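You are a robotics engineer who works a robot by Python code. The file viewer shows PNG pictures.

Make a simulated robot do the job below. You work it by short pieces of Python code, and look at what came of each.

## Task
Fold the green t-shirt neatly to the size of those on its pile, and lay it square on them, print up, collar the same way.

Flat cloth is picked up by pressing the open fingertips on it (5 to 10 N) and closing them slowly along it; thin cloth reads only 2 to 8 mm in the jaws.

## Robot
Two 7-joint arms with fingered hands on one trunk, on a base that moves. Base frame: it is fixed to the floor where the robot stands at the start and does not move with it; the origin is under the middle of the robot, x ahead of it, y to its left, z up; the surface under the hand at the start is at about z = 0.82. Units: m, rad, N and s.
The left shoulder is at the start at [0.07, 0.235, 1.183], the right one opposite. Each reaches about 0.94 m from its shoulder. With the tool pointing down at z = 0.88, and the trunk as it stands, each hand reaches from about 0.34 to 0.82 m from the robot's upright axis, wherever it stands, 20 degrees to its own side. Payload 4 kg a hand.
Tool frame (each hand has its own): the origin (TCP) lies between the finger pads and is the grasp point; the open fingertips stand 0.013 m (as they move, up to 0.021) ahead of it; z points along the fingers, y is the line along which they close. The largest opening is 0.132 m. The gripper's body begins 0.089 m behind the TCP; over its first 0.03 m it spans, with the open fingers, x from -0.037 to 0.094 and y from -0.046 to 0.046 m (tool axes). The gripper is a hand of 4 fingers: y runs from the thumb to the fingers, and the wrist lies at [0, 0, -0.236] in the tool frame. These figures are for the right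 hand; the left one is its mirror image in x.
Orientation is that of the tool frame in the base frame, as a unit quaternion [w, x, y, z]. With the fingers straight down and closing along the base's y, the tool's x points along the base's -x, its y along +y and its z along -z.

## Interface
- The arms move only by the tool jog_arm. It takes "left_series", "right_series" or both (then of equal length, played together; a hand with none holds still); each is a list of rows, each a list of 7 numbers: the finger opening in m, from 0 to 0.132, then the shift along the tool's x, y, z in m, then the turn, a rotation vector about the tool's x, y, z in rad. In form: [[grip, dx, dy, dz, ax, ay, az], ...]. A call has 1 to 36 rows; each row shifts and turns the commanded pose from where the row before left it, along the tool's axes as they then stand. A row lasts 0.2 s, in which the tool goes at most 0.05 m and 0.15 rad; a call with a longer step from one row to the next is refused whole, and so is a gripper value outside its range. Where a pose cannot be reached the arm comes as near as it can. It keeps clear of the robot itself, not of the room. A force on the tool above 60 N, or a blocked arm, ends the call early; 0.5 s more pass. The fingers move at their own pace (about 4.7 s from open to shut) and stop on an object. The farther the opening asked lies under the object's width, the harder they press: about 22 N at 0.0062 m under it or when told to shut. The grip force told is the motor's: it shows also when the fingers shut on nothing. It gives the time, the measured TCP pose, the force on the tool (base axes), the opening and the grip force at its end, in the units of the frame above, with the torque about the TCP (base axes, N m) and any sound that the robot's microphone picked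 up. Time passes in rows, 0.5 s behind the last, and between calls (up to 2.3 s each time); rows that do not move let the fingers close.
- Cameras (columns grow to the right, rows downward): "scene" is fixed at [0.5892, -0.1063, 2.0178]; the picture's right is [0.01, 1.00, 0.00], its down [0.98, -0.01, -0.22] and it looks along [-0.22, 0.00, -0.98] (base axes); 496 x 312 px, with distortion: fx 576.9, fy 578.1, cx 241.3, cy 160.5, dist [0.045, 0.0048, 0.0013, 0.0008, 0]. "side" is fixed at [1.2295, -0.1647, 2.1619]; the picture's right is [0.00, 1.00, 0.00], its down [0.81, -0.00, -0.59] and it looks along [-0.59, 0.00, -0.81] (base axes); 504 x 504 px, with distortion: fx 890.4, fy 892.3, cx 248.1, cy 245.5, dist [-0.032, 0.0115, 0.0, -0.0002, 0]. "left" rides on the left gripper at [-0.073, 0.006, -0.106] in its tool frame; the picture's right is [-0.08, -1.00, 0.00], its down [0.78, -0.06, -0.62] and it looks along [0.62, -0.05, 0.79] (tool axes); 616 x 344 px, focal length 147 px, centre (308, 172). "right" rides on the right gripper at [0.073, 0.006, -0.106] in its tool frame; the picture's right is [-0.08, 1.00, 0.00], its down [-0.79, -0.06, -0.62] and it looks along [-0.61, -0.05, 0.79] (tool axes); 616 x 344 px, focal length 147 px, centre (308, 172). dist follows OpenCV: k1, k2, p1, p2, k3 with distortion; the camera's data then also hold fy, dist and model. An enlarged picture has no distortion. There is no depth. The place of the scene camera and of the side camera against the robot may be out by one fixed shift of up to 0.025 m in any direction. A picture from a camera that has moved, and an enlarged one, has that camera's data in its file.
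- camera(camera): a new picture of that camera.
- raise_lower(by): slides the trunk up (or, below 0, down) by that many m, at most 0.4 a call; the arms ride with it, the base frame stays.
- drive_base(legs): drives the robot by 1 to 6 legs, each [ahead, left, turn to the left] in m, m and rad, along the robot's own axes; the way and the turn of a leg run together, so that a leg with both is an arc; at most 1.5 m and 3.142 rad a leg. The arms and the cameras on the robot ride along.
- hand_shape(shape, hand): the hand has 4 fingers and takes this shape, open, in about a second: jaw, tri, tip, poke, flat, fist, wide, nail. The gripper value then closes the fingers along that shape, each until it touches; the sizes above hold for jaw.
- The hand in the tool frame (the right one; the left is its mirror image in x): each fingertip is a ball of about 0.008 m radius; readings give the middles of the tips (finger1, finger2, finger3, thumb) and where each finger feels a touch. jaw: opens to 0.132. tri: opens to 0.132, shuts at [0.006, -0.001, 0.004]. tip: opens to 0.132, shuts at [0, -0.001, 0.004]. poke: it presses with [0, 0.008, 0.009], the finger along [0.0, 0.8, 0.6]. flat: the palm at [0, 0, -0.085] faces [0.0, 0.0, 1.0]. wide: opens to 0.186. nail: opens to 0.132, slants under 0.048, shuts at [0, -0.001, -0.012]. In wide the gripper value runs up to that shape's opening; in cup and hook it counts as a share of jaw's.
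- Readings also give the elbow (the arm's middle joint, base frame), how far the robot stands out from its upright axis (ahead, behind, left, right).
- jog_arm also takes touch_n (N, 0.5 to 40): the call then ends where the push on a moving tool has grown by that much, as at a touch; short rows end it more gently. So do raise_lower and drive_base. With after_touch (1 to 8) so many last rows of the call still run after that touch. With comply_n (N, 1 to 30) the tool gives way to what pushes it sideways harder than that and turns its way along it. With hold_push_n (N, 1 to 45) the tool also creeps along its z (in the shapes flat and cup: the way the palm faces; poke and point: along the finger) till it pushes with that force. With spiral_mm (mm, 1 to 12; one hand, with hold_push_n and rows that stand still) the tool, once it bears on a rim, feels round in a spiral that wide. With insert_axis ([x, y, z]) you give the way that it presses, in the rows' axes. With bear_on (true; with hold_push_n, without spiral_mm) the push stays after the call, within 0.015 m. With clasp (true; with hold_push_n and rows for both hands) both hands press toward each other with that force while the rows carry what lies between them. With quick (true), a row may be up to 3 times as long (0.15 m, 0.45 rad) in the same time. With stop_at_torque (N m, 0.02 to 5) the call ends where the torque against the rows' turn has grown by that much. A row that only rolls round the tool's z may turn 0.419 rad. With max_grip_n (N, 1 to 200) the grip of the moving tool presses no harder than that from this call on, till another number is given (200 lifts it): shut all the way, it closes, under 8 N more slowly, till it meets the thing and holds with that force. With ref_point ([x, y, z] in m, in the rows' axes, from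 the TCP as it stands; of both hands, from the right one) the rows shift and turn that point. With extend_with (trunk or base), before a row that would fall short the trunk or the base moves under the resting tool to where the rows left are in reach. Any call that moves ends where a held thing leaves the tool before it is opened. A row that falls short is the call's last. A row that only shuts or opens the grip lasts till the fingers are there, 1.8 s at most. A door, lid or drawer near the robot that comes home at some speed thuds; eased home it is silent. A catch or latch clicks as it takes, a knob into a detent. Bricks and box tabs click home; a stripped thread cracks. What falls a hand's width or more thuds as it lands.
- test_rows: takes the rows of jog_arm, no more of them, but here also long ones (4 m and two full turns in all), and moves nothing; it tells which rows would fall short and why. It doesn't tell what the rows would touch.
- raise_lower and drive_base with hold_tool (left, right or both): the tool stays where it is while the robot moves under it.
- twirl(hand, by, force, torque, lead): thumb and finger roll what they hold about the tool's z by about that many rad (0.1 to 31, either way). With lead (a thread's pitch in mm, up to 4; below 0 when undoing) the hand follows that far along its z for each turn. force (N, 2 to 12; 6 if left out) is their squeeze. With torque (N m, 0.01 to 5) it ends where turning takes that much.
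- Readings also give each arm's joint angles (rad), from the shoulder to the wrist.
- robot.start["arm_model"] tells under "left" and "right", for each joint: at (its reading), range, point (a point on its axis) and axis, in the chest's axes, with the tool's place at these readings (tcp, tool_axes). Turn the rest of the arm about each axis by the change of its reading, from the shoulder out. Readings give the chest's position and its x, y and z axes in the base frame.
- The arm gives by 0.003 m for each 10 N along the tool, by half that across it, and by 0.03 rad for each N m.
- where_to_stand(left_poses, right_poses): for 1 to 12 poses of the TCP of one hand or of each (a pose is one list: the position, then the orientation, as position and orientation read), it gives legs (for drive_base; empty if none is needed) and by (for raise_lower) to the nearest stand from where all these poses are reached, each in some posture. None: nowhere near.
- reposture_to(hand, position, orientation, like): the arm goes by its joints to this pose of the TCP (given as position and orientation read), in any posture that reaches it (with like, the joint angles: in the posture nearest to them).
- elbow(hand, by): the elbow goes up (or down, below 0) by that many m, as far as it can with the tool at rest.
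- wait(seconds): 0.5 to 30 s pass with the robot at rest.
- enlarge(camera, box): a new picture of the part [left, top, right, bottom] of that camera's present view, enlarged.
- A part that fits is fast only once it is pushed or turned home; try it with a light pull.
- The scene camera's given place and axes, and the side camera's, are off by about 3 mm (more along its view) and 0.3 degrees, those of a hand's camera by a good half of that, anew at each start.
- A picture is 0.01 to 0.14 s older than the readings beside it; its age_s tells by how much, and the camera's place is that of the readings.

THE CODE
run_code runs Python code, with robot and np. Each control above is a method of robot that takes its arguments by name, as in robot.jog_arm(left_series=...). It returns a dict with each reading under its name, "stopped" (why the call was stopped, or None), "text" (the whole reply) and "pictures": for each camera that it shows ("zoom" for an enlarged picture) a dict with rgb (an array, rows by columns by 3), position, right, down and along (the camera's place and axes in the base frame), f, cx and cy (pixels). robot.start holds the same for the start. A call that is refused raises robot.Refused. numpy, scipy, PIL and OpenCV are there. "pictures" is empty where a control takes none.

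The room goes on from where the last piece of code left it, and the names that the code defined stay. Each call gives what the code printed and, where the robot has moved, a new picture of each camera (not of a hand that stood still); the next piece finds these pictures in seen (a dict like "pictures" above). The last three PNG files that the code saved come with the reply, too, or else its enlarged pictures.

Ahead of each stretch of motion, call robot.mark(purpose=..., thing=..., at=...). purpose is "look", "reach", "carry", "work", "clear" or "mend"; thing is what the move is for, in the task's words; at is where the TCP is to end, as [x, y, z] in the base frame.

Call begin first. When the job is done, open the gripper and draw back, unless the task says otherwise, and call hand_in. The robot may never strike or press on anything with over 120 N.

Request:
begin()

```text
The code runs in /workdir/runs/start0.
time_s: 0.0
left_position: [0.4824, 0.0353, 1.123]
left_orientation: [-0.003, 0.0, 1.0, 0.003]
left_wrist_force: [0.0, 0.0, 0.0]
left_torque: [0.0, 0.0, 0.0]
left_gripper_width: 0.1319
left_grasp_force: 0.0
left_shape: jaw
left_fingertips: [[-0.0233, 0.0737, 0.0048], [-0.0002, 0.0743, 0.005], [0.023, 0.0737, 0.0046], [0.0001, -0.076, 0.0043]]
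left_joint angles: [2.492, 0.19, -2.039, 1.682, -1.225, 0.869, -1.716]
left_elbow: [0.2913, 0.274, 1.4509]
right_position: [0.4538, -0.3692, 1.0951]
right_orientation: [0.002, 0.001, 1.0, -0.002]
right_wrist_force: [0.0, 0.0, 0.0]
right_torque: [0.0, 0.0, 0.0]
right_gripper_width: 0.1319
right_grasp_force: 0.2
right_shape: jaw
right_fingertips: [[0.0224, 0.0746, 0.0043], [-0.0002, 0.074, 0.005], [-0.0229, 0.0737, 0.0057], [0.0, -0.0753, 0.004]]
right_joint angles: [-0.278, 2.375, 0.464, 1.934, -1.304, 0.723, 0.775]
right_elbow: [0.168, -0.4659, 1.426]
trunk travel left (down, up): [-0.662, 0.278]
robot x, y, heading: [-0.0003, 0.001, -0.003]
stands out: [0.58, 0.29, 0.34, 0.55]
chest position: [0.0035, -0.0015, 1.183]
chest axes: [[1.0, 0.0, -0.003], [0.0, 1.0, 0.0012], [0.003, -0.0012, 1.0]]
at 0 s; pictures: scene, right, left, side
```

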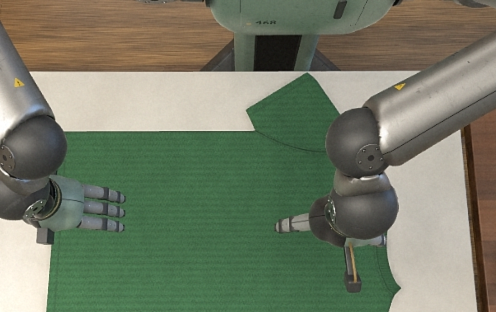

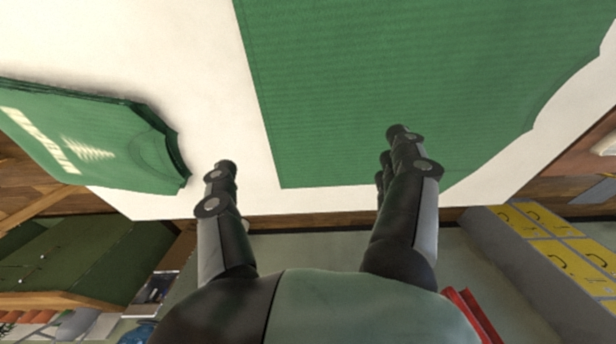

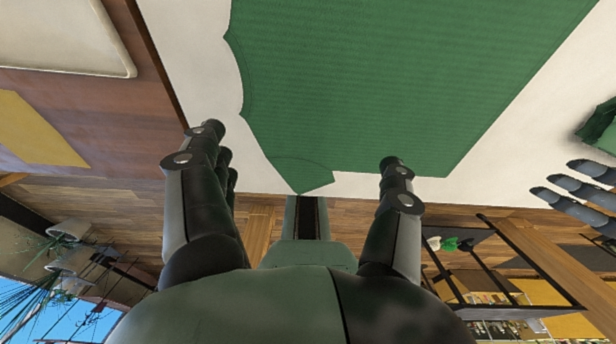

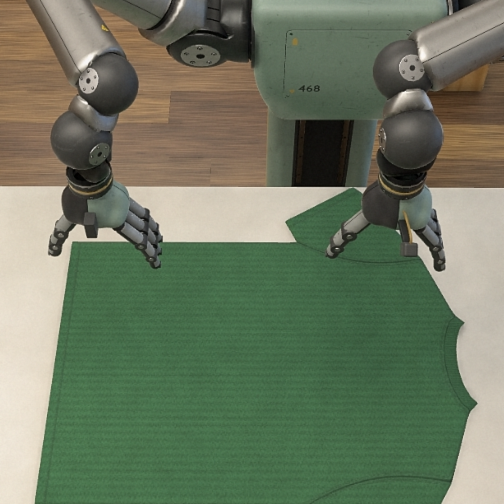

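```python
import numpy as np, cv2
from PIL import Image
P=robot.start['pictures']
for k,v in P.items():
    print(k,{a:(b if a!='rgb' else b.shape) for a,b in v.items()})
print(robot.start.keys())
print(robot.start['arm_model'])
z=robot.enlarge(camera='right',box=[0,50,220,230])
print({a:(b if a!='rgb' else b.shape) for a,b in z['pictures']['zoom'].items()})
z1=z['pictures']['zoom']
```

```text
scene {'position': array([ 0.5892, -0.1063,  2.0178]), 'right': array([0.0087, 1.    , 0.    ]), 'down': array([ 0.9765, -0.0085, -0.2155]), 'along': array([-0.2155,  0.0019, -0.9765]), 'f': 576.9, 'cx': 241.3, 'cy': 160.5, 'fy': 578.1, 'dist': array([0.045 , 0.0048, 0.0013, 0.0008, 0.    ]), 'model': 'radial', 'age_s': 0.076, 'rgb': (312, 496, 3)}
right {'position': array([ 0.3806, -0.3636,  1.2002]), 'right': array([ 0.0786,  0.9969, -0.004 ]), 'down': array([ 0.7827, -0.0592,  0.6197]), 'along': array([ 0.6175, -0.0518, -0.7848]), 'f': 147.2, 'cx': 308.0, 'cy': 172.0, 'age_s': 0.027, 'rgb': (344, 616, 3)}
left {'position': array([0.556 , 0.0412, 1.2299]), 'right': array([ 0.0788, -0.9969, -0.0056]), 'down': array([-0.7813, -0.0652,  0.6207]), 'along': array([-0.6191, -0.0445, -0.7841]), 'f': 147.2, 'cx': 308.0, 'cy': 172.0, 'age_s': 0.042, 'rgb': (344, 616, 3)}
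side {'position': array([ 1.2295, -0.1647,  2.1619]), 'right': array([0.0021, 1.    , 0.    ]), 'down': array([ 0.8098, -0.0017, -0.5867]), 'along': array([-0.5867,  0.0013, -0.8098]), 'f': 890.4, 'cx': 248.1, 'cy': 245.5, 'fy': 892.3, 'dist': array([-0.032 ,  0.0115,  0.    , -0.0002,  0.    ]), 'model': 'radial', 'age_s': 0.058, 'rgb': (504, 504, 3)}
dict_keys(['stopped', 'text', 'time_s', 'left_position', 'left_orientation', 'left_wrist_force', 'left_torque', 'left_gripper_width', 'left_grasp_force', 'left_shape', 'left_fingertips', 'left_joint angles', 'left_elbow', 'right_position', 'right_orientation', 'right_wrist_force', 'right_torque', 'right_gripper_width', 'right_grasp_force', 'right_shape', 'right_fingertips', 'right_joint angles', 'right_elbow', 'trunk travel left (down, up)', 'robot x, y, heading', 'stands out', 'chest position', 'chest axes', 'pictures', 'arm_model'])
{'left': {'at': [2.4925, 0.19042, -2.03785, 1.68215, -1.22557, 0.86882, -1.71618], 'range': [[-1.15192, 2.96706], [-0.40143, 2.56563], [-2.56563, 2.56563], [0.03491, 2.51327], [-1.46608, 1.46608], [-2.00713, 2.00713], [-3.00197, 3.00197]], 'point': [[0.0664, 0.1637, 0.0003], [0.0664, 0.2369, 0.0002], [0.1281, 0.2567, 0.0819], [0.2863, 0.2754, 0.2682], [0.4163, 0.0282, 0.2302], [0.4756, 0.0371, 0.1795], [0.4756, 0.0373, 0.1245]], 'axis': [[0.0, -1.0, 0.0012], [-0.7984, 0.0007, 0.6021], [-0.5912, -0.1901, -0.7838], [0.6617, 0.4414, -0.6061], [-0.6388, -0.0915, -0.7639], [-0.1455, 0.9894, 0.0031], [0.0, -0.0032, 1.0]], 'slides': [False, False, False, False, False, False, False], 'tcp': [0.4756, 0.0378, -0.0568], 'tool_axes': [[-1.0, -0.0007, 0.0], [-0.0007, 1.0, 0.0032], [0.0, 0.0032, -1.0]]}, 'right': {'at': [-0.27751, 2.37609, 0.46496, 1.9333, -1.30394, 0.72292, 0.7751], 'range': [[-1.15192, 2.96706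], [-0.40143, 2.56563], [-2.56563, 2.56563], [0.03491, 2.51327], [-1.46608, 1.46608], [-2.00713, 2.00713], [-3.00197, 3.00197]], 'point': [[0.0664, -0.1609, 0.0007], [0.0664, -0.2341, 0.0008], [0.0868, -0.3062, 0.0732], [0.164, -0.4644, 0.2439], [0.4083, -0.3276, 0.2106], [0.4451, -0.3651, 0.1523], [0.4456, -0.3655, 0.0973]], 'axis': [[0.0, -1.0, 0.0012], [-0.9625, 0.0003, 0.2711], [0.1955, -0.6921, 0.6948], [-0.2637, 0.6453, 0.717], [0.5178, -0.5324, 0.6697], [0.7156, 0.6985, 0.0021], [0.0091, -0.0063, -0.9999]], 'slides': [False, False, False, False, False, False, False], 'tcp': [0.4472, -0.3666, -0.084], 'tool_axes': [[-1.0, 0.0017, -0.0091], [0.0018, 1.0, -0.0063], [0.0091, -0.0063, -0.9999]]}}
{'position': array([ 0.3806, -0.3636,  1.2002]), 'right': array([ 0.0786,  0.9969, -0.004 ]), 'down': array([ 0.7827, -0.0592,  0.6197]), 'along': array([ 0.6175, -0.0518, -0.7848]), 'f': 281.3, 'cx': 588.6, 'cy': 233.2, 'age_s': 0.027, 'rgb': (344, 616, 3)}
at 0 s; pictures: 002_zoom.png
```

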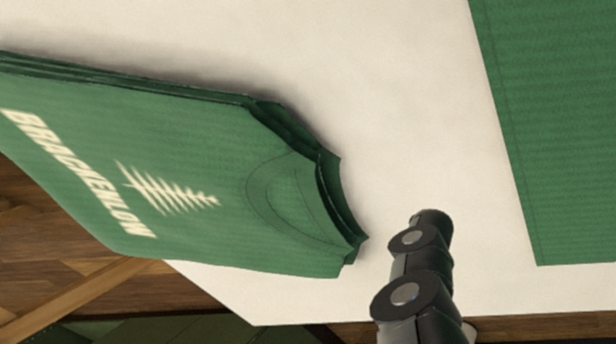

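```python
def proj(c,pts):
    pts=np.asarray(pts,float); d=pts-c['position']
    x=d@c['right']; y=d@c['down']; z=d@c['along']
    z=np.where(z>1e-3,z,np.nan)
    a=x/z; b=y/z
    if 'dist' in c and c['dist'] is not None:
        k1,k2,p1,p2,k3=c['dist']; r2=a*a+b*b; s=1+k1*r2+k2*r2**2+k3*r2**3
        a,b=a*s+2*p1*a*b+p2*(r2+2*a*a), b*s+p1*(r2+2*b*b)+2*p2*a*b
    return np.stack([c['cx']+c['f']*a, c['cy']+c.get('fy',c['f'])*b],-1)
def ray(c,u,v):
    a=(u-c['cx'])/c['f']; b=(v-c['cy'])/c.get('fy',c['f'])
    if 'dist' in c and c['dist'] is not None:
        K=np.array([[c['f'],0,c['cx']],[0,c.get('fy',c['f']),c['cy']],[0,0,1.]])
        a,b=cv2.undistortPoints(np.array([[[u,v]]],float),K,np.array(c['dist']))[0,0]
    return c['right']*a+c['down']*b+c['along']
def back(c,u,v,z=0.82):
    r=ray(c,u,v); t=(z-c['position'][2])/r[2]; return c['position']+t*r
def rect(c,z=0.82,xr=(0.15,1.15),yr=(-1.2,0.5),s=800,grid=True,step=0.1):
    xs=np.arange(xr[0],xr[1],1/s); ys=np.arange(yr[0],yr[1],1/s)
    Y,X=np.meshgrid(ys,xs)
    uv=proj(c,np.stack([X,Y,np.full_like(X,z)],-1)); uv=np.nan_to_num(uv,nan=-100).astype(np.float32)
    im=cv2.remap(np.ascontiguousarray(c['rgb']),uv[...,0],uv[...,1],cv2.INTER_CUBIC)
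    if grid:
        im=im.copy()
        for x in np.arange(np.ceil(xr[0]/step)*step,xr[1],step):
            r=int(round((x-xr[0])*s)); 
            if r<im.shape[0]: im[r,::4]=(255,0,0); cv2.putText(im,'%.2f'%x,(2,r-2),0,0.4,(255,255,0),1)
        for y in np.arange(np.ceil(yr[0]/step)*step,yr[1],step):
            q=int(round((y-yr[0])*s)); 
            if q<im.shape[1]: im[::4,q]=(255,0,0); cv2.putText(im,'%.2f'%y,(q+2,12),0,0.4,(255,255,0),1)
    return im
def save(n,im): Image.fromarray(im).save(n)
save('r_right.png',rect(P['right'])); save('r_left.png',rect(P['left'])); save('r_side.png',rect(P['side']))
```

```text
at 0 s; pictures: r_right.png, r_left.png, r_side.png
```

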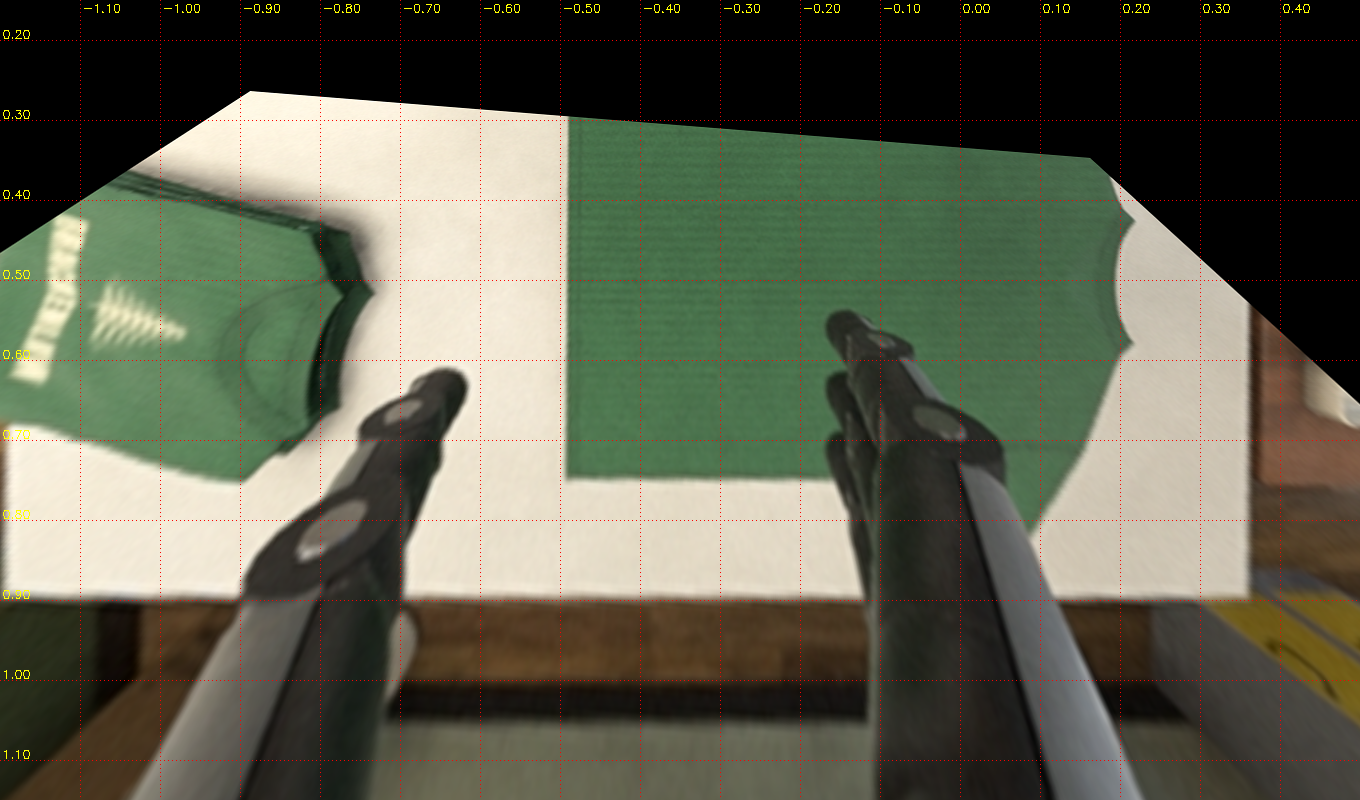

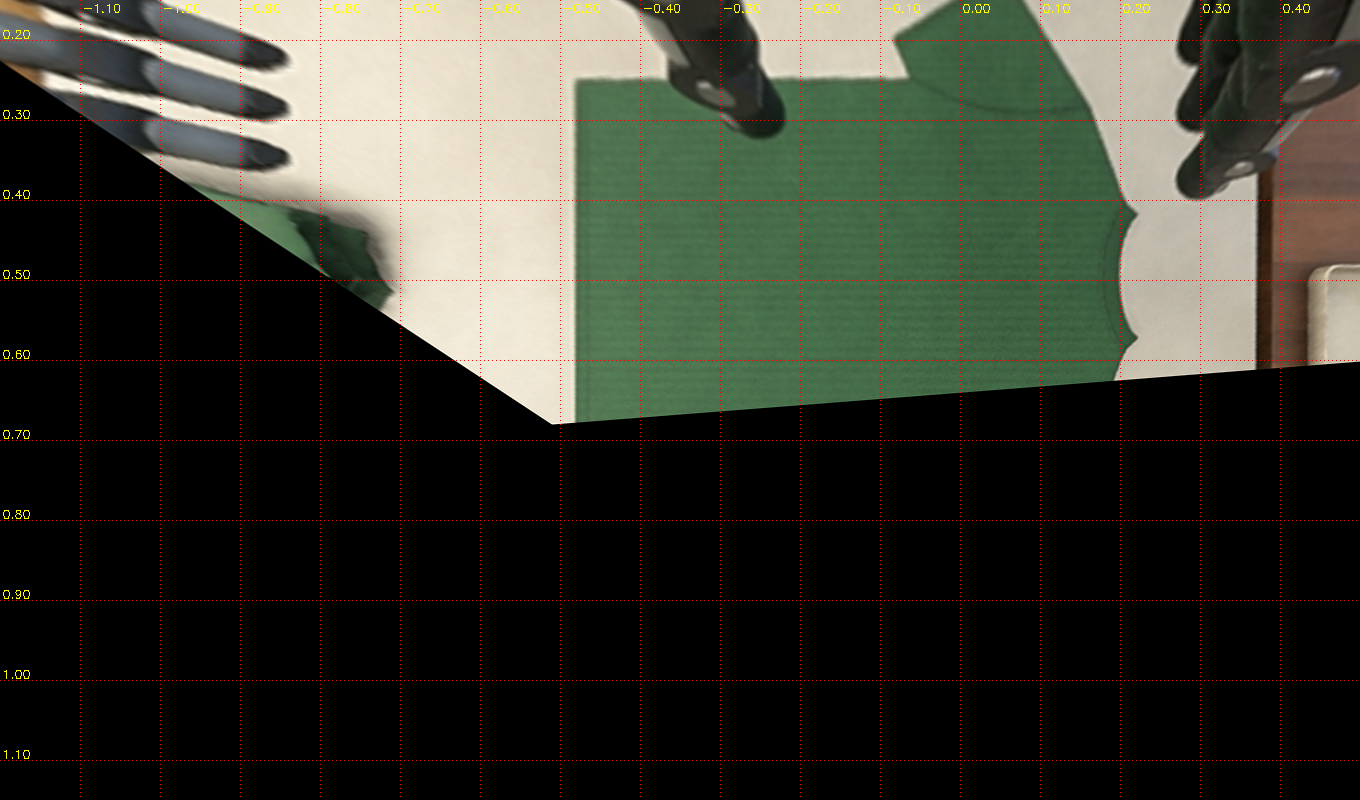

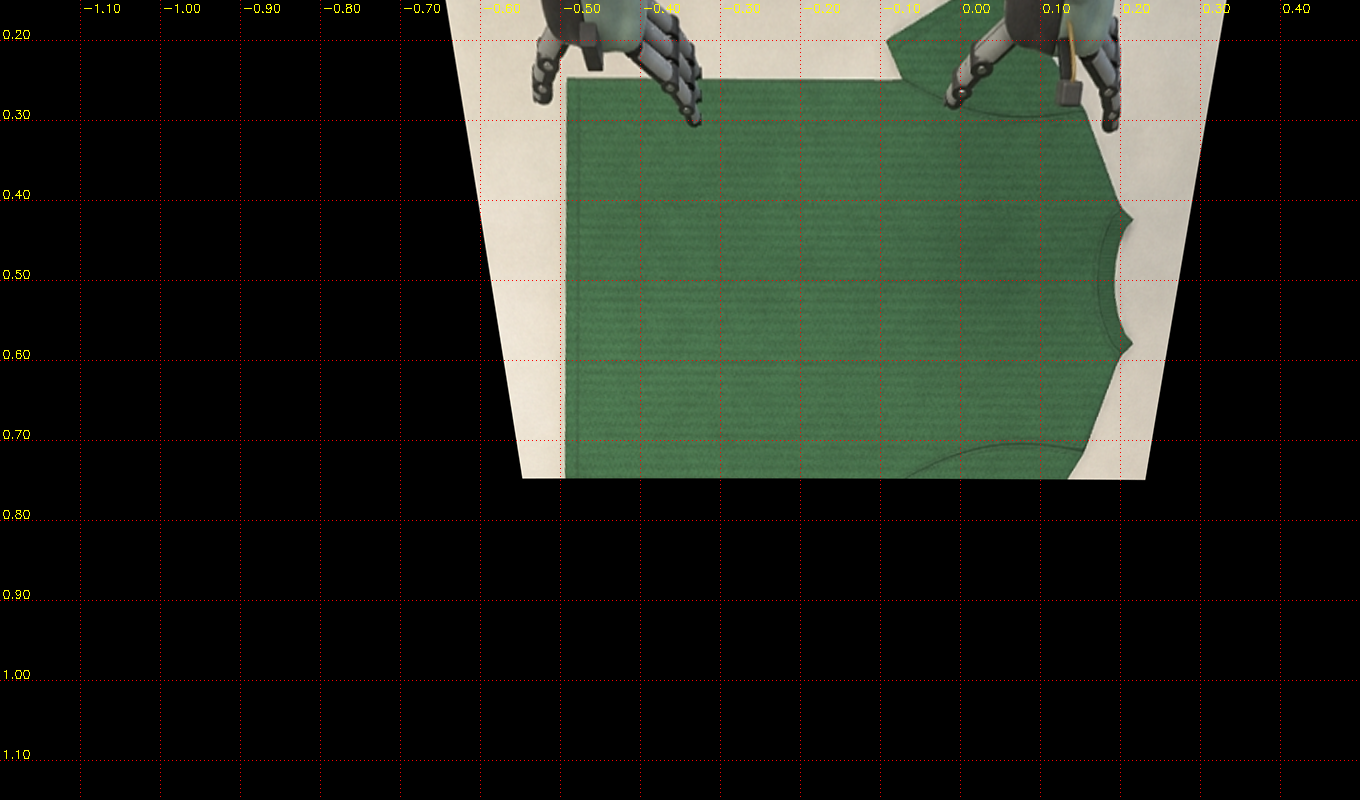

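```python
save('r_scene.png',rect(P['scene'],xr=(0.0,0.9),yr=(-0.7,0.5)))
z2=robot.enlarge(camera='right',box=[0,60,200,210])['pictures']['zoom']
z3=robot.enlarge(camera='left',box=[516,70,616,170])['pictures']['zoom']
save('z3.png',z3['rgb'])
save('r_z2.png',rect(z2,z=0.86,xr=(0.25,0.85),yr=(-1.25,-0.6),s=1500,step=0.05))
```

```text
at 0 s; pictures: r_scene.png, z3.png, r_z2.png
```

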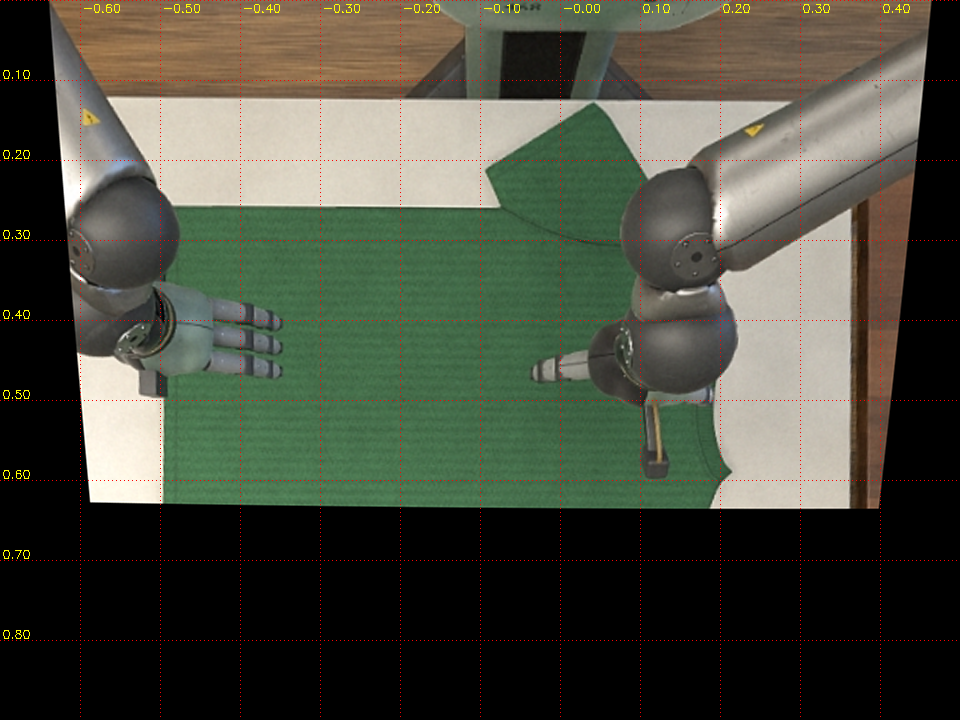

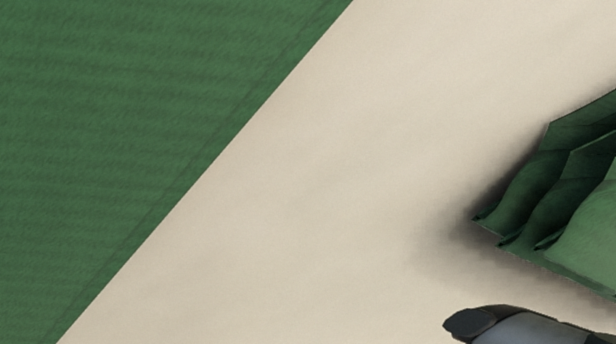

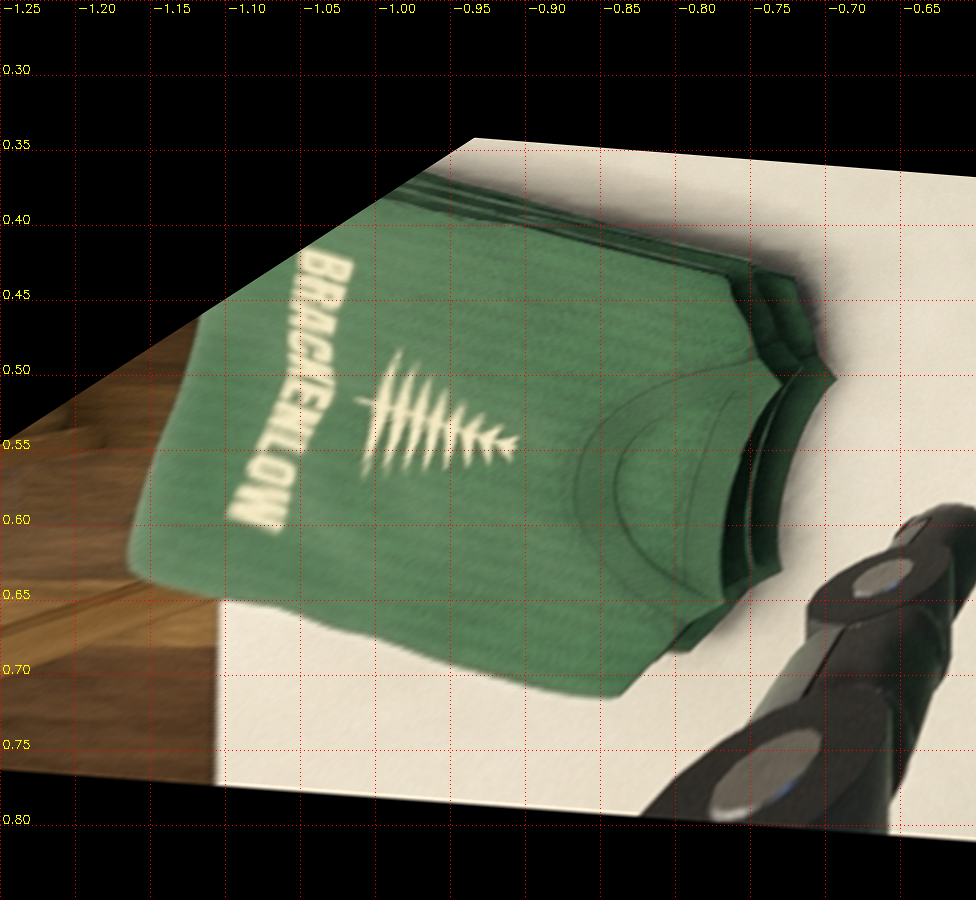

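```python
za=robot.enlarge(camera='left',box=[240,150,380,300])['pictures']['zoom']
zb=robot.enlarge(camera='side',box=[230,60,420,250])['pictures']['zoom']
zc=robot.enlarge(camera='scene',box=[190,0,380,120])['pictures']['zoom']
for z in (za,zb,zc): print({a:(b if a!='rgb' else b.shape) for a,b in z.items()})
from scipy.spatial.transform import Rotation as Ro
def Rdown(yaw):
    # tool z down, tool y (thumb->fingers) pointing along base angle yaw
    y=np.array([np.cos(yaw),np.sin(yaw),0]); z=np.array([0,0,-1.]); return np.stack([np.cross(y,z),y,z],1)
def quat(R):
    q=Ro.from_matrix(R).as_quat(); return [float(q[3]),float(q[0]),float(q[1]),float(q[2])]
def Rq(q): return Ro.from_quat([q[1],q[2],q[3],q[0]]).as_matrix()
def pose(p,R): return [float(a) for a in p]+quat(R)
print(robot.where_to_stand(left_poses=[pose([0.81,-0.015,0.835],Rdown(-0.52)),pose([0.64,-0.015,1.0],Rdown(0)),pose([0.47,-0.015,0.85],Rdown(0.5))],right_poses=[pose([0.72,-0.46,0.835],Rdown(0)),pose([0.55,-0.46,0.85],Rdown(0))])['text'])
print(robot.where_to_stand(left_poses=[pose([0.185,-0.015,0.835],Rdown(0.52)),pose([0.35,-0.015,1.0],Rdown(0)),pose([0.53,-0.015,0.85],Rdown(-0.5))],right_poses=[pose([0.27,-0.46,0.835],Rdown(0)),pose([0.44,-0.46,0.85],Rdown(0))])['text'])
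```

```text
{'position': array([0.556 , 0.0412, 1.2299]), 'right': array([ 0.0788, -0.9969, -0.0056]), 'down': array([-0.7813, -0.0652,  0.6207]), 'along': array([-0.6191, -0.0445, -0.7841]), 'f': 337.5, 'cx': 303.4, 'cy': 50.5, 'age_s': 0.042, 'rgb': (344, 616, 3)}
{'position': array([ 1.2295, -0.1647,  2.1619]), 'right': array([0.0021, 1.    , 0.    ]), 'down': array([ 0.8098, -0.0017, -0.5867]), 'along': array([-0.5867,  0.0013, -0.8098]), 'f': 2355.6, 'cx': 47.8, 'cy': 491.4, 'age_s': 0.058, 'rgb': (504, 504, 3)}
{'position': array([ 0.5892, -0.1063,  2.0178]), 'right': array([0.0087, 1.    , 0.    ]), 'down': array([ 0.9765, -0.0085, -0.2155]), 'along': array([-0.2155,  0.0019, -0.9765]), 'f': 1505.2, 'cx': 134.5, 'cy': 416.8, 'age_s': 0.076, 'rgb': (312, 496, 3)}
legs: [[0.15, -0.15, 0.0]]
by: 0.0
legs: []
by: 0.1
at 0 s; pictures: scene, side, 005_zoom.png, 006_zoom.png, 007_zoom.png
```

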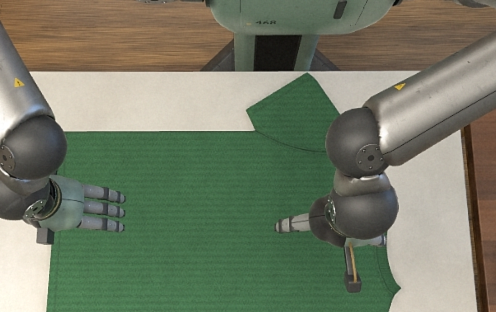

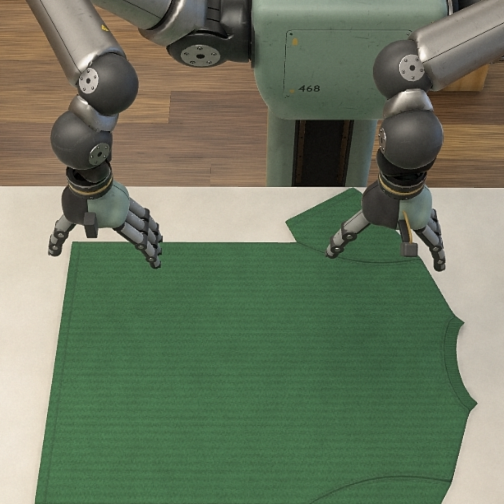

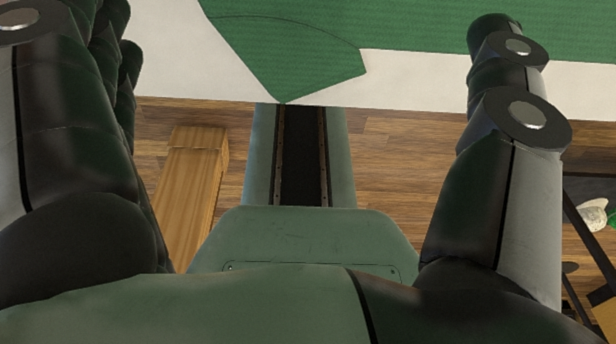

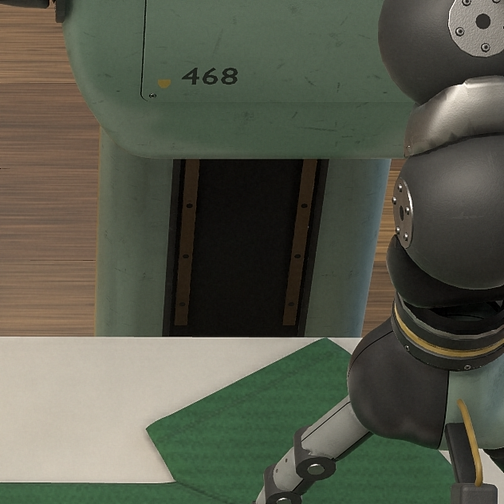

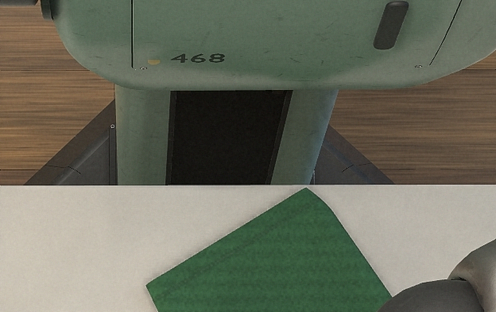

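```python
def backx(c,u,v,X):
    r=ray(c,u,v); t=(X-c['position'][0])/r[0]; return c['position']+t*r
for X in (-0.15,-0.1,-0.05,0,0.05):
    print(X,[ (np.round(backx(c,u1,v,X)[1:],3).tolist(),np.round(backx(c,u2,v,X)[1:],3).tolist()) for c,u1,u2,v in ((zb,163,310,336),(zc,166,272,184),(za,329,272,205))])
def tri(obs):
    A=np.zeros((3,3)); b=np.zeros(3)
    for c,u,v in obs:
        r=ray(c,u,v); r/=np.linalg.norm(r); M=np.eye(3)-np.outer(r,r); A+=M; b+=M@c['position']
    return np.linalg.solve(A,b)
print('screw',tri([(zb,152,96),(zc,143,68)]))
print('chest lower edge',tri([(zb,173,159),(zc,171,91)]), tri([(zb,173,159),(za,331,206)]))
print('sleeve corner',tri([(zb,146,428),(zc,146,285)]),tri([(zb,146,428),(za,367,73)]), back(zb,146,428),back(zc,146,285),back(za,367,73))
print('sleeve tip',back(zb,330,338),back(zc,306,187),back(za,281,103))
AM=robot.start['arm_model']
def fk(h,q):
    m=AM[h]; R=np.eye(3); t=np.zeros(3); pts=[]; axs=[]
    for i in range(7):
        p=np.array(m['point'][i]); a=np.array(m['axis'][i]); a=a/np.linalg.norm(a)
        pts.append(R@p+t); axs.append(R@a)
        Ri=Ro.from_rotvec(a*(q[i]-m['at'][i])).as_matrix()
        t=t+R@(p-Ri@p); R=R@Ri
    T=np.array(m['tool_axes']).T
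    return R@np.array(m['tcp'])+t, R@T, np.array(pts), np.array(axs)
from scipy.optimize import least_squares
def ik(h,p,R,q0,w=0.02):
    rg=np.array(AM[h]['range']); q0=np.clip(q0,rg[:,0]+0.031,rg[:,1]-0.031)
    def f(q):
        pp,RR,_,_=fk(h,q); return np.r_[(pp-p)*10,Ro.from_matrix(RR@R.T).as_rotvec()*3,(q-q0)*w]
    s=least_squares(f,q0,bounds=(rg[:,0]+0.03,rg[:,1]-0.03)); r=f(s.x)
    return s.x,np.linalg.norm(r[:3])/10,np.linalg.norm(r[3:6])/3
S=robot.start
for h in ('left','right'):
    p,R,pts,_=fk(h,S[h+'_joint angles']); print(h,p+S['chest position'],np.round(R,3).tolist()); print(np.round(pts+S['chest position'],3))
```

```text
-0.15 [([-0.056, 0.5], [0.078, 0.5]), ([-0.058, 0.115], [0.085, 0.112]), ([-0.068, 0.866], [0.054, 0.872])]
-0.1 [([-0.06, 0.56], [0.07, 0.56]), ([-0.061, 0.243], [0.072, 0.24]), ([-0.06, 0.892], [0.053, 0.897])]
-0.05 [([-0.064, 0.62], [0.061, 0.62]), ([-0.064, 0.372], [0.059, 0.369]), ([-0.052, 0.918], [0.053, 0.922])]
0 [([-0.068, 0.681], [0.052, 0.68]), ([-0.067, 0.501], [0.046, 0.498]), ([-0.045, 0.943], [0.052, 0.948])]
0.05 [([-0.072, 0.741], [0.043, 0.741]), ([-0.071, 0.63], [0.033, 0.627]), ([-0.037, 0.969], [0.051, 0.973])]
screw [ 0.15242377 -0.0966436   1.10157848]
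chest lower edge [ 0.13345003 -0.0777865   1.0248113 ] [ 0.06097909 -0.05668778  0.96475655]
sleeve corner [ 0.22083697 -0.09353382  0.84555918] [ 0.19397565 -0.09090342  0.81525881] [ 0.20127195 -0.09197181  0.82      ] [ 0.2127868  -0.09343623  0.82      ] [ 0.19428775 -0.08925092  0.82      ]
sleeve tip [0.11787721 0.04610037 0.82      ] [0.12765866 0.04239186 0.82      ] [0.11109108 0.04807311 0.82      ]
left [0.47920802 0.03647155 1.12573972] [[-1.0, -0.001, -0.001], [-0.001, 1.0, 0.004], [0.001, 0.004, -1.0]]
[[0.07  0.162 1.183]
 [0.07  0.235 1.183]
 [0.132 0.255 1.265]
 [0.29  0.274 1.451]
 [0.42  0.027 1.413]
 [0.479 0.036 1.362]
 [0.479 0.036 1.307]]
right [ 0.45025251 -0.36830861  1.09830044] [[-1.0, 0.002, 0.007], [0.002, 1.0, -0.006], [-0.007, -0.006, -1.0]]
[[ 0.07  -0.162  1.184]
 [ 0.07  -0.236  1.184]
 [ 0.09  -0.308  1.256]
 [ 0.168 -0.466  1.427]
 [ 0.412 -0.329  1.393]
 [ 0.449 -0.367  1.335]
 [ 0.449 -0.367  1.28 ]]
at 0 s; pictures: none, as the robot has not moved
```

```python
z4=robot.enlarge(camera='right',box=[110,85,210,205])['pictures']['zoom']
z5=robot.enlarge(camera='left',box=[556,90,616,150])['pictures']['zoom']
def up(im,k=2,g=0.7): 
    return cv2.resize((255*(im/255.)**g).astype(np.uint8),None,fx=k,fy=k,interpolation=cv2.INTER_CUBIC)
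save('a.png',up(z4['rgb'])); save('b.png',up(z5['rgb']))
save('c.png',rect(P['side'],xr=(0.08,0.78),yr=(-0.55,0.27),s=1500,step=0.05))
```

```text
at 0 s; pictures: a.png, b.png, c.png
```

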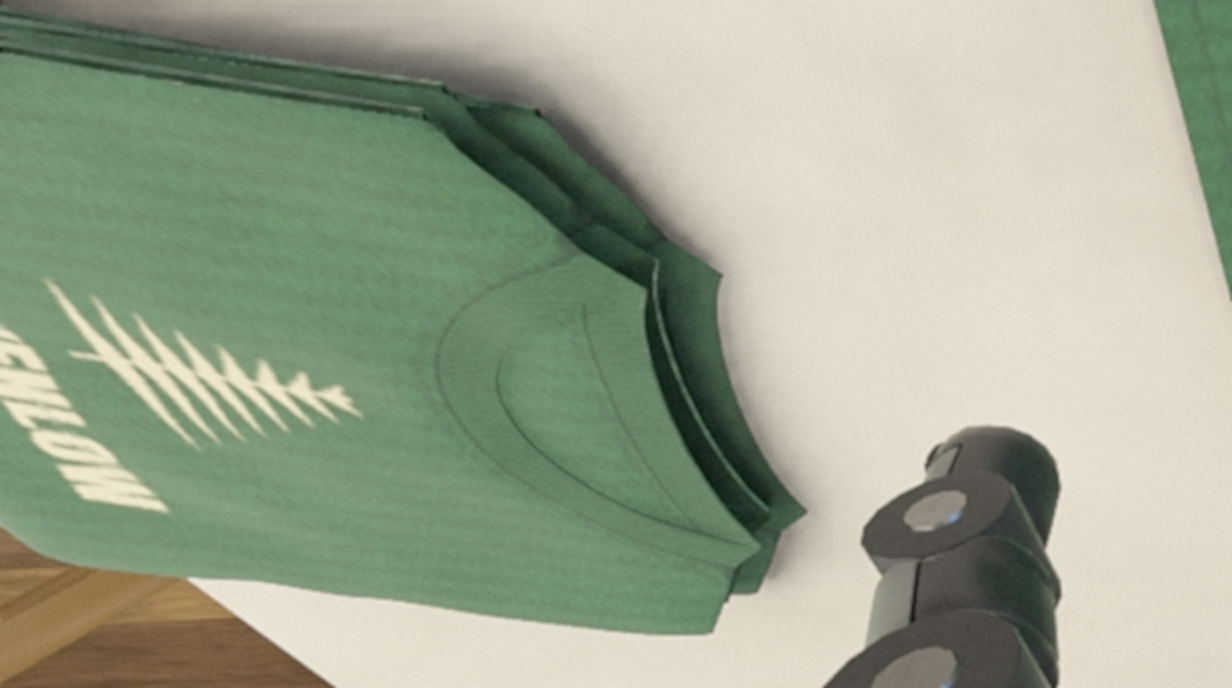

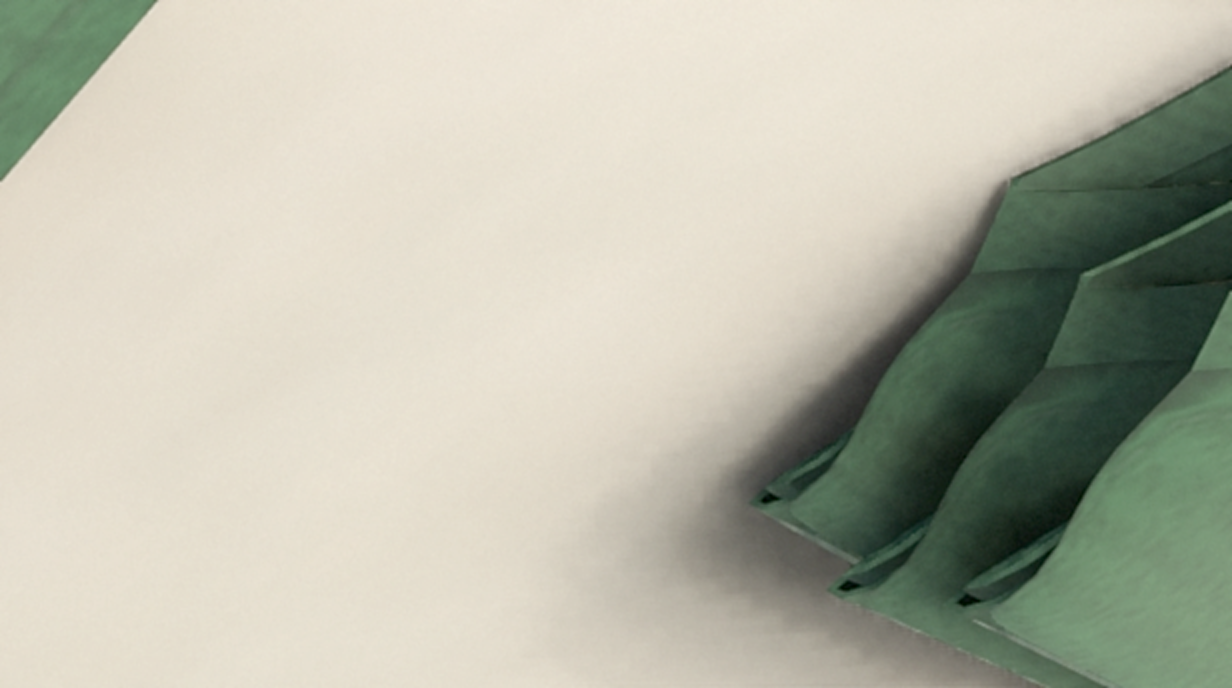

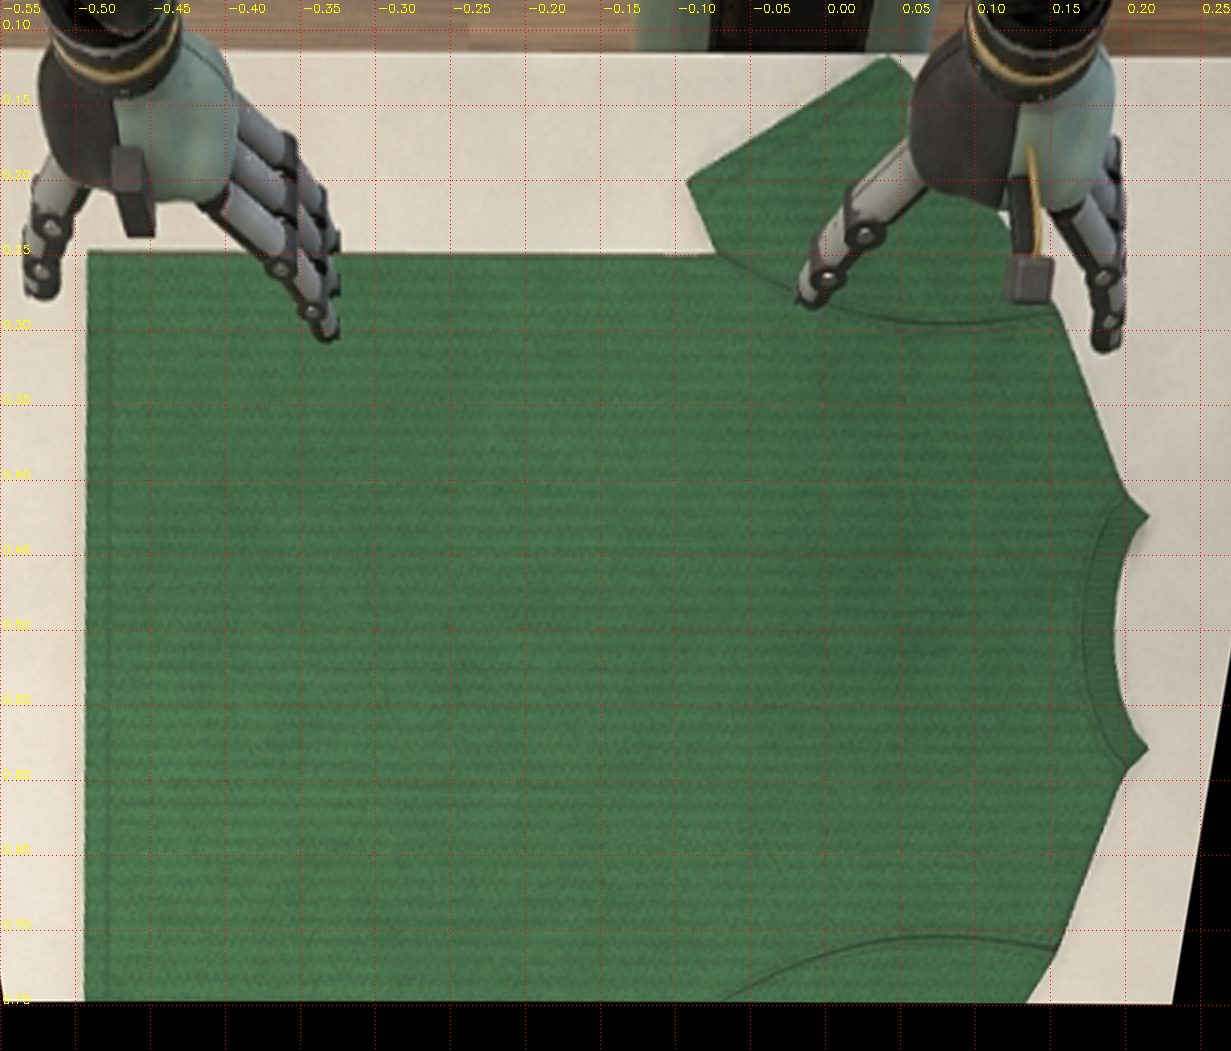

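```python
for n,a,b in (('bot corner',(538,110),(752,503)),('mid corner',(443,84),(830,592)),('top corner',(425,116),(962,605)),('bot tip',(722,275),(1012,180)),('mid tip',(657,260),(1083,276)),('bot seam',(665,240),(972,273)),('top seam',(582,252),(1192,370))):
    print(n,np.round(tri([(z4,a[0]/2,a[1]/2),(z5,b[0]/2,b[1]/2)]),3))
for z in (0.84,0.85,0.86,0.87):
    t1=back(z4,646/2,289/2,z); t2=back(z4,761/2,546/2,z); c1=back(z4,425/2,116/2,z); c2=back(z4,712/2,631/2,z); e=back(z4,0,25,z)
    d=(c1-e)/np.linalg.norm(c1-e)
    print(z,'tips',np.linalg.norm(t1-t2).round(3),'width',np.linalg.norm(c1-c2).round(3),'ang',np.degrees(np.arctan2(d[1],d[0])).round(1),np.degrees(np.arctan2(*(c2-c1)[[1,0]])).round(1),np.round([t1,t2,c1,c2],3).tolist())
for z in (0.825,0.835):
    t1=back(z4,722/2,275/2,z); t2=back(z4,806/2,511/2,z); c1=back(z4,538/2,110/2,z); c2=back(z4,757/2,592/2,z)
    print('bottom',z,np.linalg.norm(t1-t2).round(3),np.linalg.norm(c1-c2).round(3),np.round([t1,t2,c1,c2],3).tolist())
```

```text
bot corner [ 0.439 -0.767  0.812]
mid corner [ 0.424 -0.778  0.831]
top corner [ 0.431 -0.768  0.854]
bot tip [ 0.516 -0.734  0.812]
mid tip [ 0.5   -0.741  0.831]
bot seam [ 0.496 -0.748  0.814]
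top seam [ 0.487 -0.747  0.854]
0.84 tips 0.159 width 0.306 ang 76.3 -14.2 [[0.514, -0.75, 0.84], [0.668, -0.791, 0.84], [0.437, -0.789, 0.84], [0.733, -0.864, 0.84]]
0.85 tips 0.155 width 0.297 ang 76.3 -14.2 [[0.51, -0.74, 0.85], [0.66, -0.779, 0.85], [0.435, -0.777, 0.85], [0.724, -0.85, 0.85]]
0.86 tips 0.15 width 0.289 ang 76.3 -14.2 [[0.507, -0.729, 0.86], [0.652, -0.767, 0.86], [0.434, -0.765, 0.86], [0.714, -0.836, 0.86]]
0.87 tips 0.146 width 0.28 ang 76.3 -14.2 [[0.503, -0.718, 0.87], [0.644, -0.756, 0.87], [0.432, -0.754, 0.87], [0.704, -0.822, 0.87]]
bottom 0.825 0.146 0.286 [[0.516, -0.726, 0.825], [0.656, -0.767, 0.825], [0.441, -0.758, 0.825], [0.716, -0.834, 0.825]]
bottom 0.835 0.142 0.279 [[0.512, -0.716, 0.835], [0.649, -0.756, 0.835], [0.439, -0.747, 0.835], [0.707, -0.822, 0.835]]
at 0 s; pictures: none, as the robot has not moved
```

```python
from scipy.spatial.transform import Slerp
from scipy.interpolate import CubicSpline, PchipInterpolator
ST=dict(robot.start)
def upd(r):
    for k,v in r.items():
        if k!='pictures': ST[k]=v
    return r
def cur(h): return np.array(ST[h+'_position'],float), Rq(ST[h+'_orientation'])
def rows_from(h,poses,grips,start=None):
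    p,R=start if start is not None else cur(h); out=[]
    for (pn,Rn),g in zip(poses,grips):
        d=R.T@(np.asarray(pn)-p); a=Ro.from_matrix(R.T@Rn).as_rotvec()
        out.append([float(g)]+[float(v) for v in d]+[float(v) for v in a]); p,R=np.asarray(pn,float),Rn
    return out
def ease(n,a=0.25):
    t=(np.arange(n)+0.5)/n; v=np.minimum(1,np.minimum(t,1-t)/a); s=np.cumsum(v); return s/s[-1]
def spline(h,way,n,start=None,ts=None,rot_end=1.0):
    # way: list of (p,R); smooth path from the present pose
    p0,R0=start if start is not None else cur(h)
    ps=np.array([p0]+[w[0] for w in way],float); Rs=Ro.from_matrix(np.array([R0]+[w[1] for w in way]))
    if ts is None:
        d=np.r_[0,np.cumsum(np.linalg.norm(np.diff(ps,axis=0),axis=1)/0.05+np.array([ (Rs[i].inv()*Rs[i+1]).magnitude() for i in range(len(way))])/0.15*0.7+1e-3)]; ts=d/d[-1]
    f=PchipInterpolator(ts,ps); sl=Slerp(ts,Rs); s=np.clip(ease(n),0,1)
    return [(f(u),sl(u).as_matrix()) for u in s]
def mx(rows): 
    a=np.array(rows); return np.linalg.norm(a[:,1:4],axis=1).max().round(4),np.linalg.norm(a[:,4:],axis=1).max().round(3)
def show(r):
    print('t',r.get('time_s'),'stopped',r.get('stopped'))
    for h in ('left','right'):
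        if h+'_position' in r:
            R=Rq(r[h+'_orientation'])
            print(h,r[h+'_position'],'yaw',np.degrees(np.arctan2(R[1,1],R[0,1])).round(1),'z',np.round(R[:,2],3),'F',r[h+'_wrist_force'],'w',r[h+'_gripper_width'],'g',r[h+'_grasp_force'],'q',r[h+'_joint angles'])
    print('base',r.get('robot x, y, heading'),'chest',r.get('chest position'))
def tips(h):
    p,R=cur(h); return p+np.array(ST[h+'_fingertips'])@R.T
rad=np.radians
def chk(h,base,poses,q0=None,dz=0):
    q=np.array(ST[h+'_joint angles'] if q0 is None else q0); c,s=np.cos(base[2]),np.sin(base[2]); B=np.array([[c,-s,0],[s,c,0],[0,0,1]])
    for p,R in poses:
        pl=B.T@(np.array(p)-[base[0],base[1],1.183+dz])-[0.0035,-0.0015,0]
        q,e,a=ik(h,pl,B.T@R,q); pts=fk(h,q)[2]
        print(h,np.round(p,3),'err',round(e,4),round(a,3),np.round(q,2),'elbow',np.round(B@pts[3]+[base[0],base[1],1.183+dz],2))
Lp=[([0.175,0.016,0.84],Rdown(rad(211.6))),([0.355,0.03,0.98],Rdown(rad(180))),([0.52,0.03,0.85],Rdown(rad(148.4)))]
Rp=[([0.283,-0.46,0.84],Rdown(rad(180))),([0.41,-0.46,0.85],Rdown(rad(180)))]
b=(-0.17,-0.15,0)
chk('left',b,[([0.3,-0.1,1.1],Rdown(rad(120)))]+Lp); chk('right',b,Rp)
sh=np.array([0.17,0.15,0])
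print(robot.where_to_stand(left_poses=[pose(np.array(p)+sh,R) for p,R in Lp],right_poses=[pose(np.array(p)+sh,R) for p,R in Rp])['text'])
```

```text
left [ 0.3 -0.1  1.1] err 0.0 0.0 [ 2.42  0.27 -1.97  1.78 -1.27  0.76 -1.16] elbow [0.13 0.15 1.43]
left [0.175 0.016 0.84 ] err 0.0 0.0 [ 1.99  0.61 -2.19  2.42 -1.08 -0.03  0.67] elbow [0.18 0.27 1.29]
left [0.355 0.03  0.98 ] err 0.0 0.0 [ 2.27  0.5  -2.24  1.83 -1.13  0.51 -0.33] elbow [0.15 0.23 1.37]
left [0.52 0.03 0.85] err 0.0001 0.0 [ 1.86  0.11 -2.54  0.99 -0.87  0.73 -1.12] elbow [0.24 0.11 1.26]
right [ 0.283 -0.46   0.84 ] err 0.0 0.0 [-0.84  2.46  0.38  2.08 -0.75  0.2  -0.44] elbow [ 0.12 -0.6   1.35]
right [ 0.41 -0.46  0.85] err 0.0 0.0 [-1.1   2.54  0.67  1.57 -0.96  0.38 -0.66] elbow [ 0.17 -0.57  1.3 ]
legs: [[0.075, 0.0, 0.0]]
by: 0.1
at 0 s; pictures: scene, side
```

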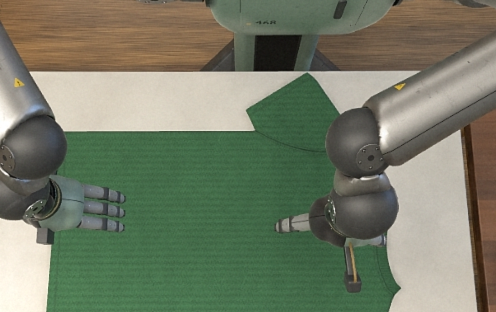

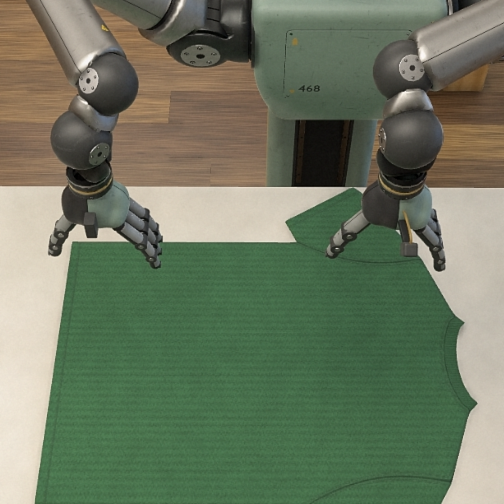

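```python
for b in [(-0.15,-0.15),(-0.12,-0.15),(-0.15,-0.22),(-0.12,-0.22),(-0.17,-0.22),(-0.12,-0.08),(-0.2,-0.2),(-0.15,-0.3)]:
    sh=np.array([-b[0],-b[1],0])
    w=robot.where_to_stand(left_poses=[pose(np.array(p)+sh,R) for p,R in Lp],right_poses=[pose(np.array(p)+sh,R) for p,R in Rp])
    print(b,w['legs'],w['by'])
b=(-0.11,-0.17,0)
chk('left',b,[([0.3,-0.1,1.1],Rdown(rad(120)))]+Lp,dz=0.1); chk('right',b,Rp,dz=0.1)
```

```text
(-0.15, -0.15) [[0.075, 0.0, 0.0]] 0.1
(-0.12, -0.15) [[0.075, 0.0, 0.0]] 0.2
(-0.15, -0.22) [[0.075, 0.0, 0.0]] 0.1
(-0.12, -0.22) [[0.075, -0.15, 0.0]] 0.1
(-0.17, -0.22) [[0.075, 0.0, 0.0]] 0.1
(-0.12, -0.08) [] 0.0
(-0.2, -0.2) [[0.075, -0.075, 0.0], [0.0, 0.0, -0.262]] 0.1
(-0.15, -0.3) [[0.075, 0.0, 0.0]] 0.1
left [ 0.3 -0.1  1.1] err 0.0 0.0 [ 2.31  0.38 -1.98  2.14 -1.11  0.51 -0.88] elbow [0.21 0.17 1.5 ]
left [0.175 0.016 0.84 ] err 0.0 0.0 [ 1.71  0.6  -2.35  2.42 -0.98 -0.42  0.63] elbow [0.26 0.25 1.3 ]
left [0.355 0.03  0.98 ] err 0.0 0.0 [ 2.09  0.64 -2.24  2.06 -1.09  0.21 -0.24] elbow [0.22 0.25 1.41]
left [0.52 0.03 0.85] err 0.0 0.0 [ 1.78  0.24 -2.52  1.25 -0.74  0.45 -1.02] elbow [0.3  0.13 1.33]
right [ 0.283 -0.46   0.84 ] err 0.0 0.0 [-1.11  2.47  0.37  2.15 -0.63 -0.1  -0.38] elbow [ 0.22 -0.61  1.38]
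right [ 0.41 -0.46  0.85] err 0.0184 0.04 [-1.12  2.54  0.45  1.82 -0.64  0.17 -0.49] elbow [ 0.23 -0.59  1.39]
at 0 s; pictures: scene, side
```

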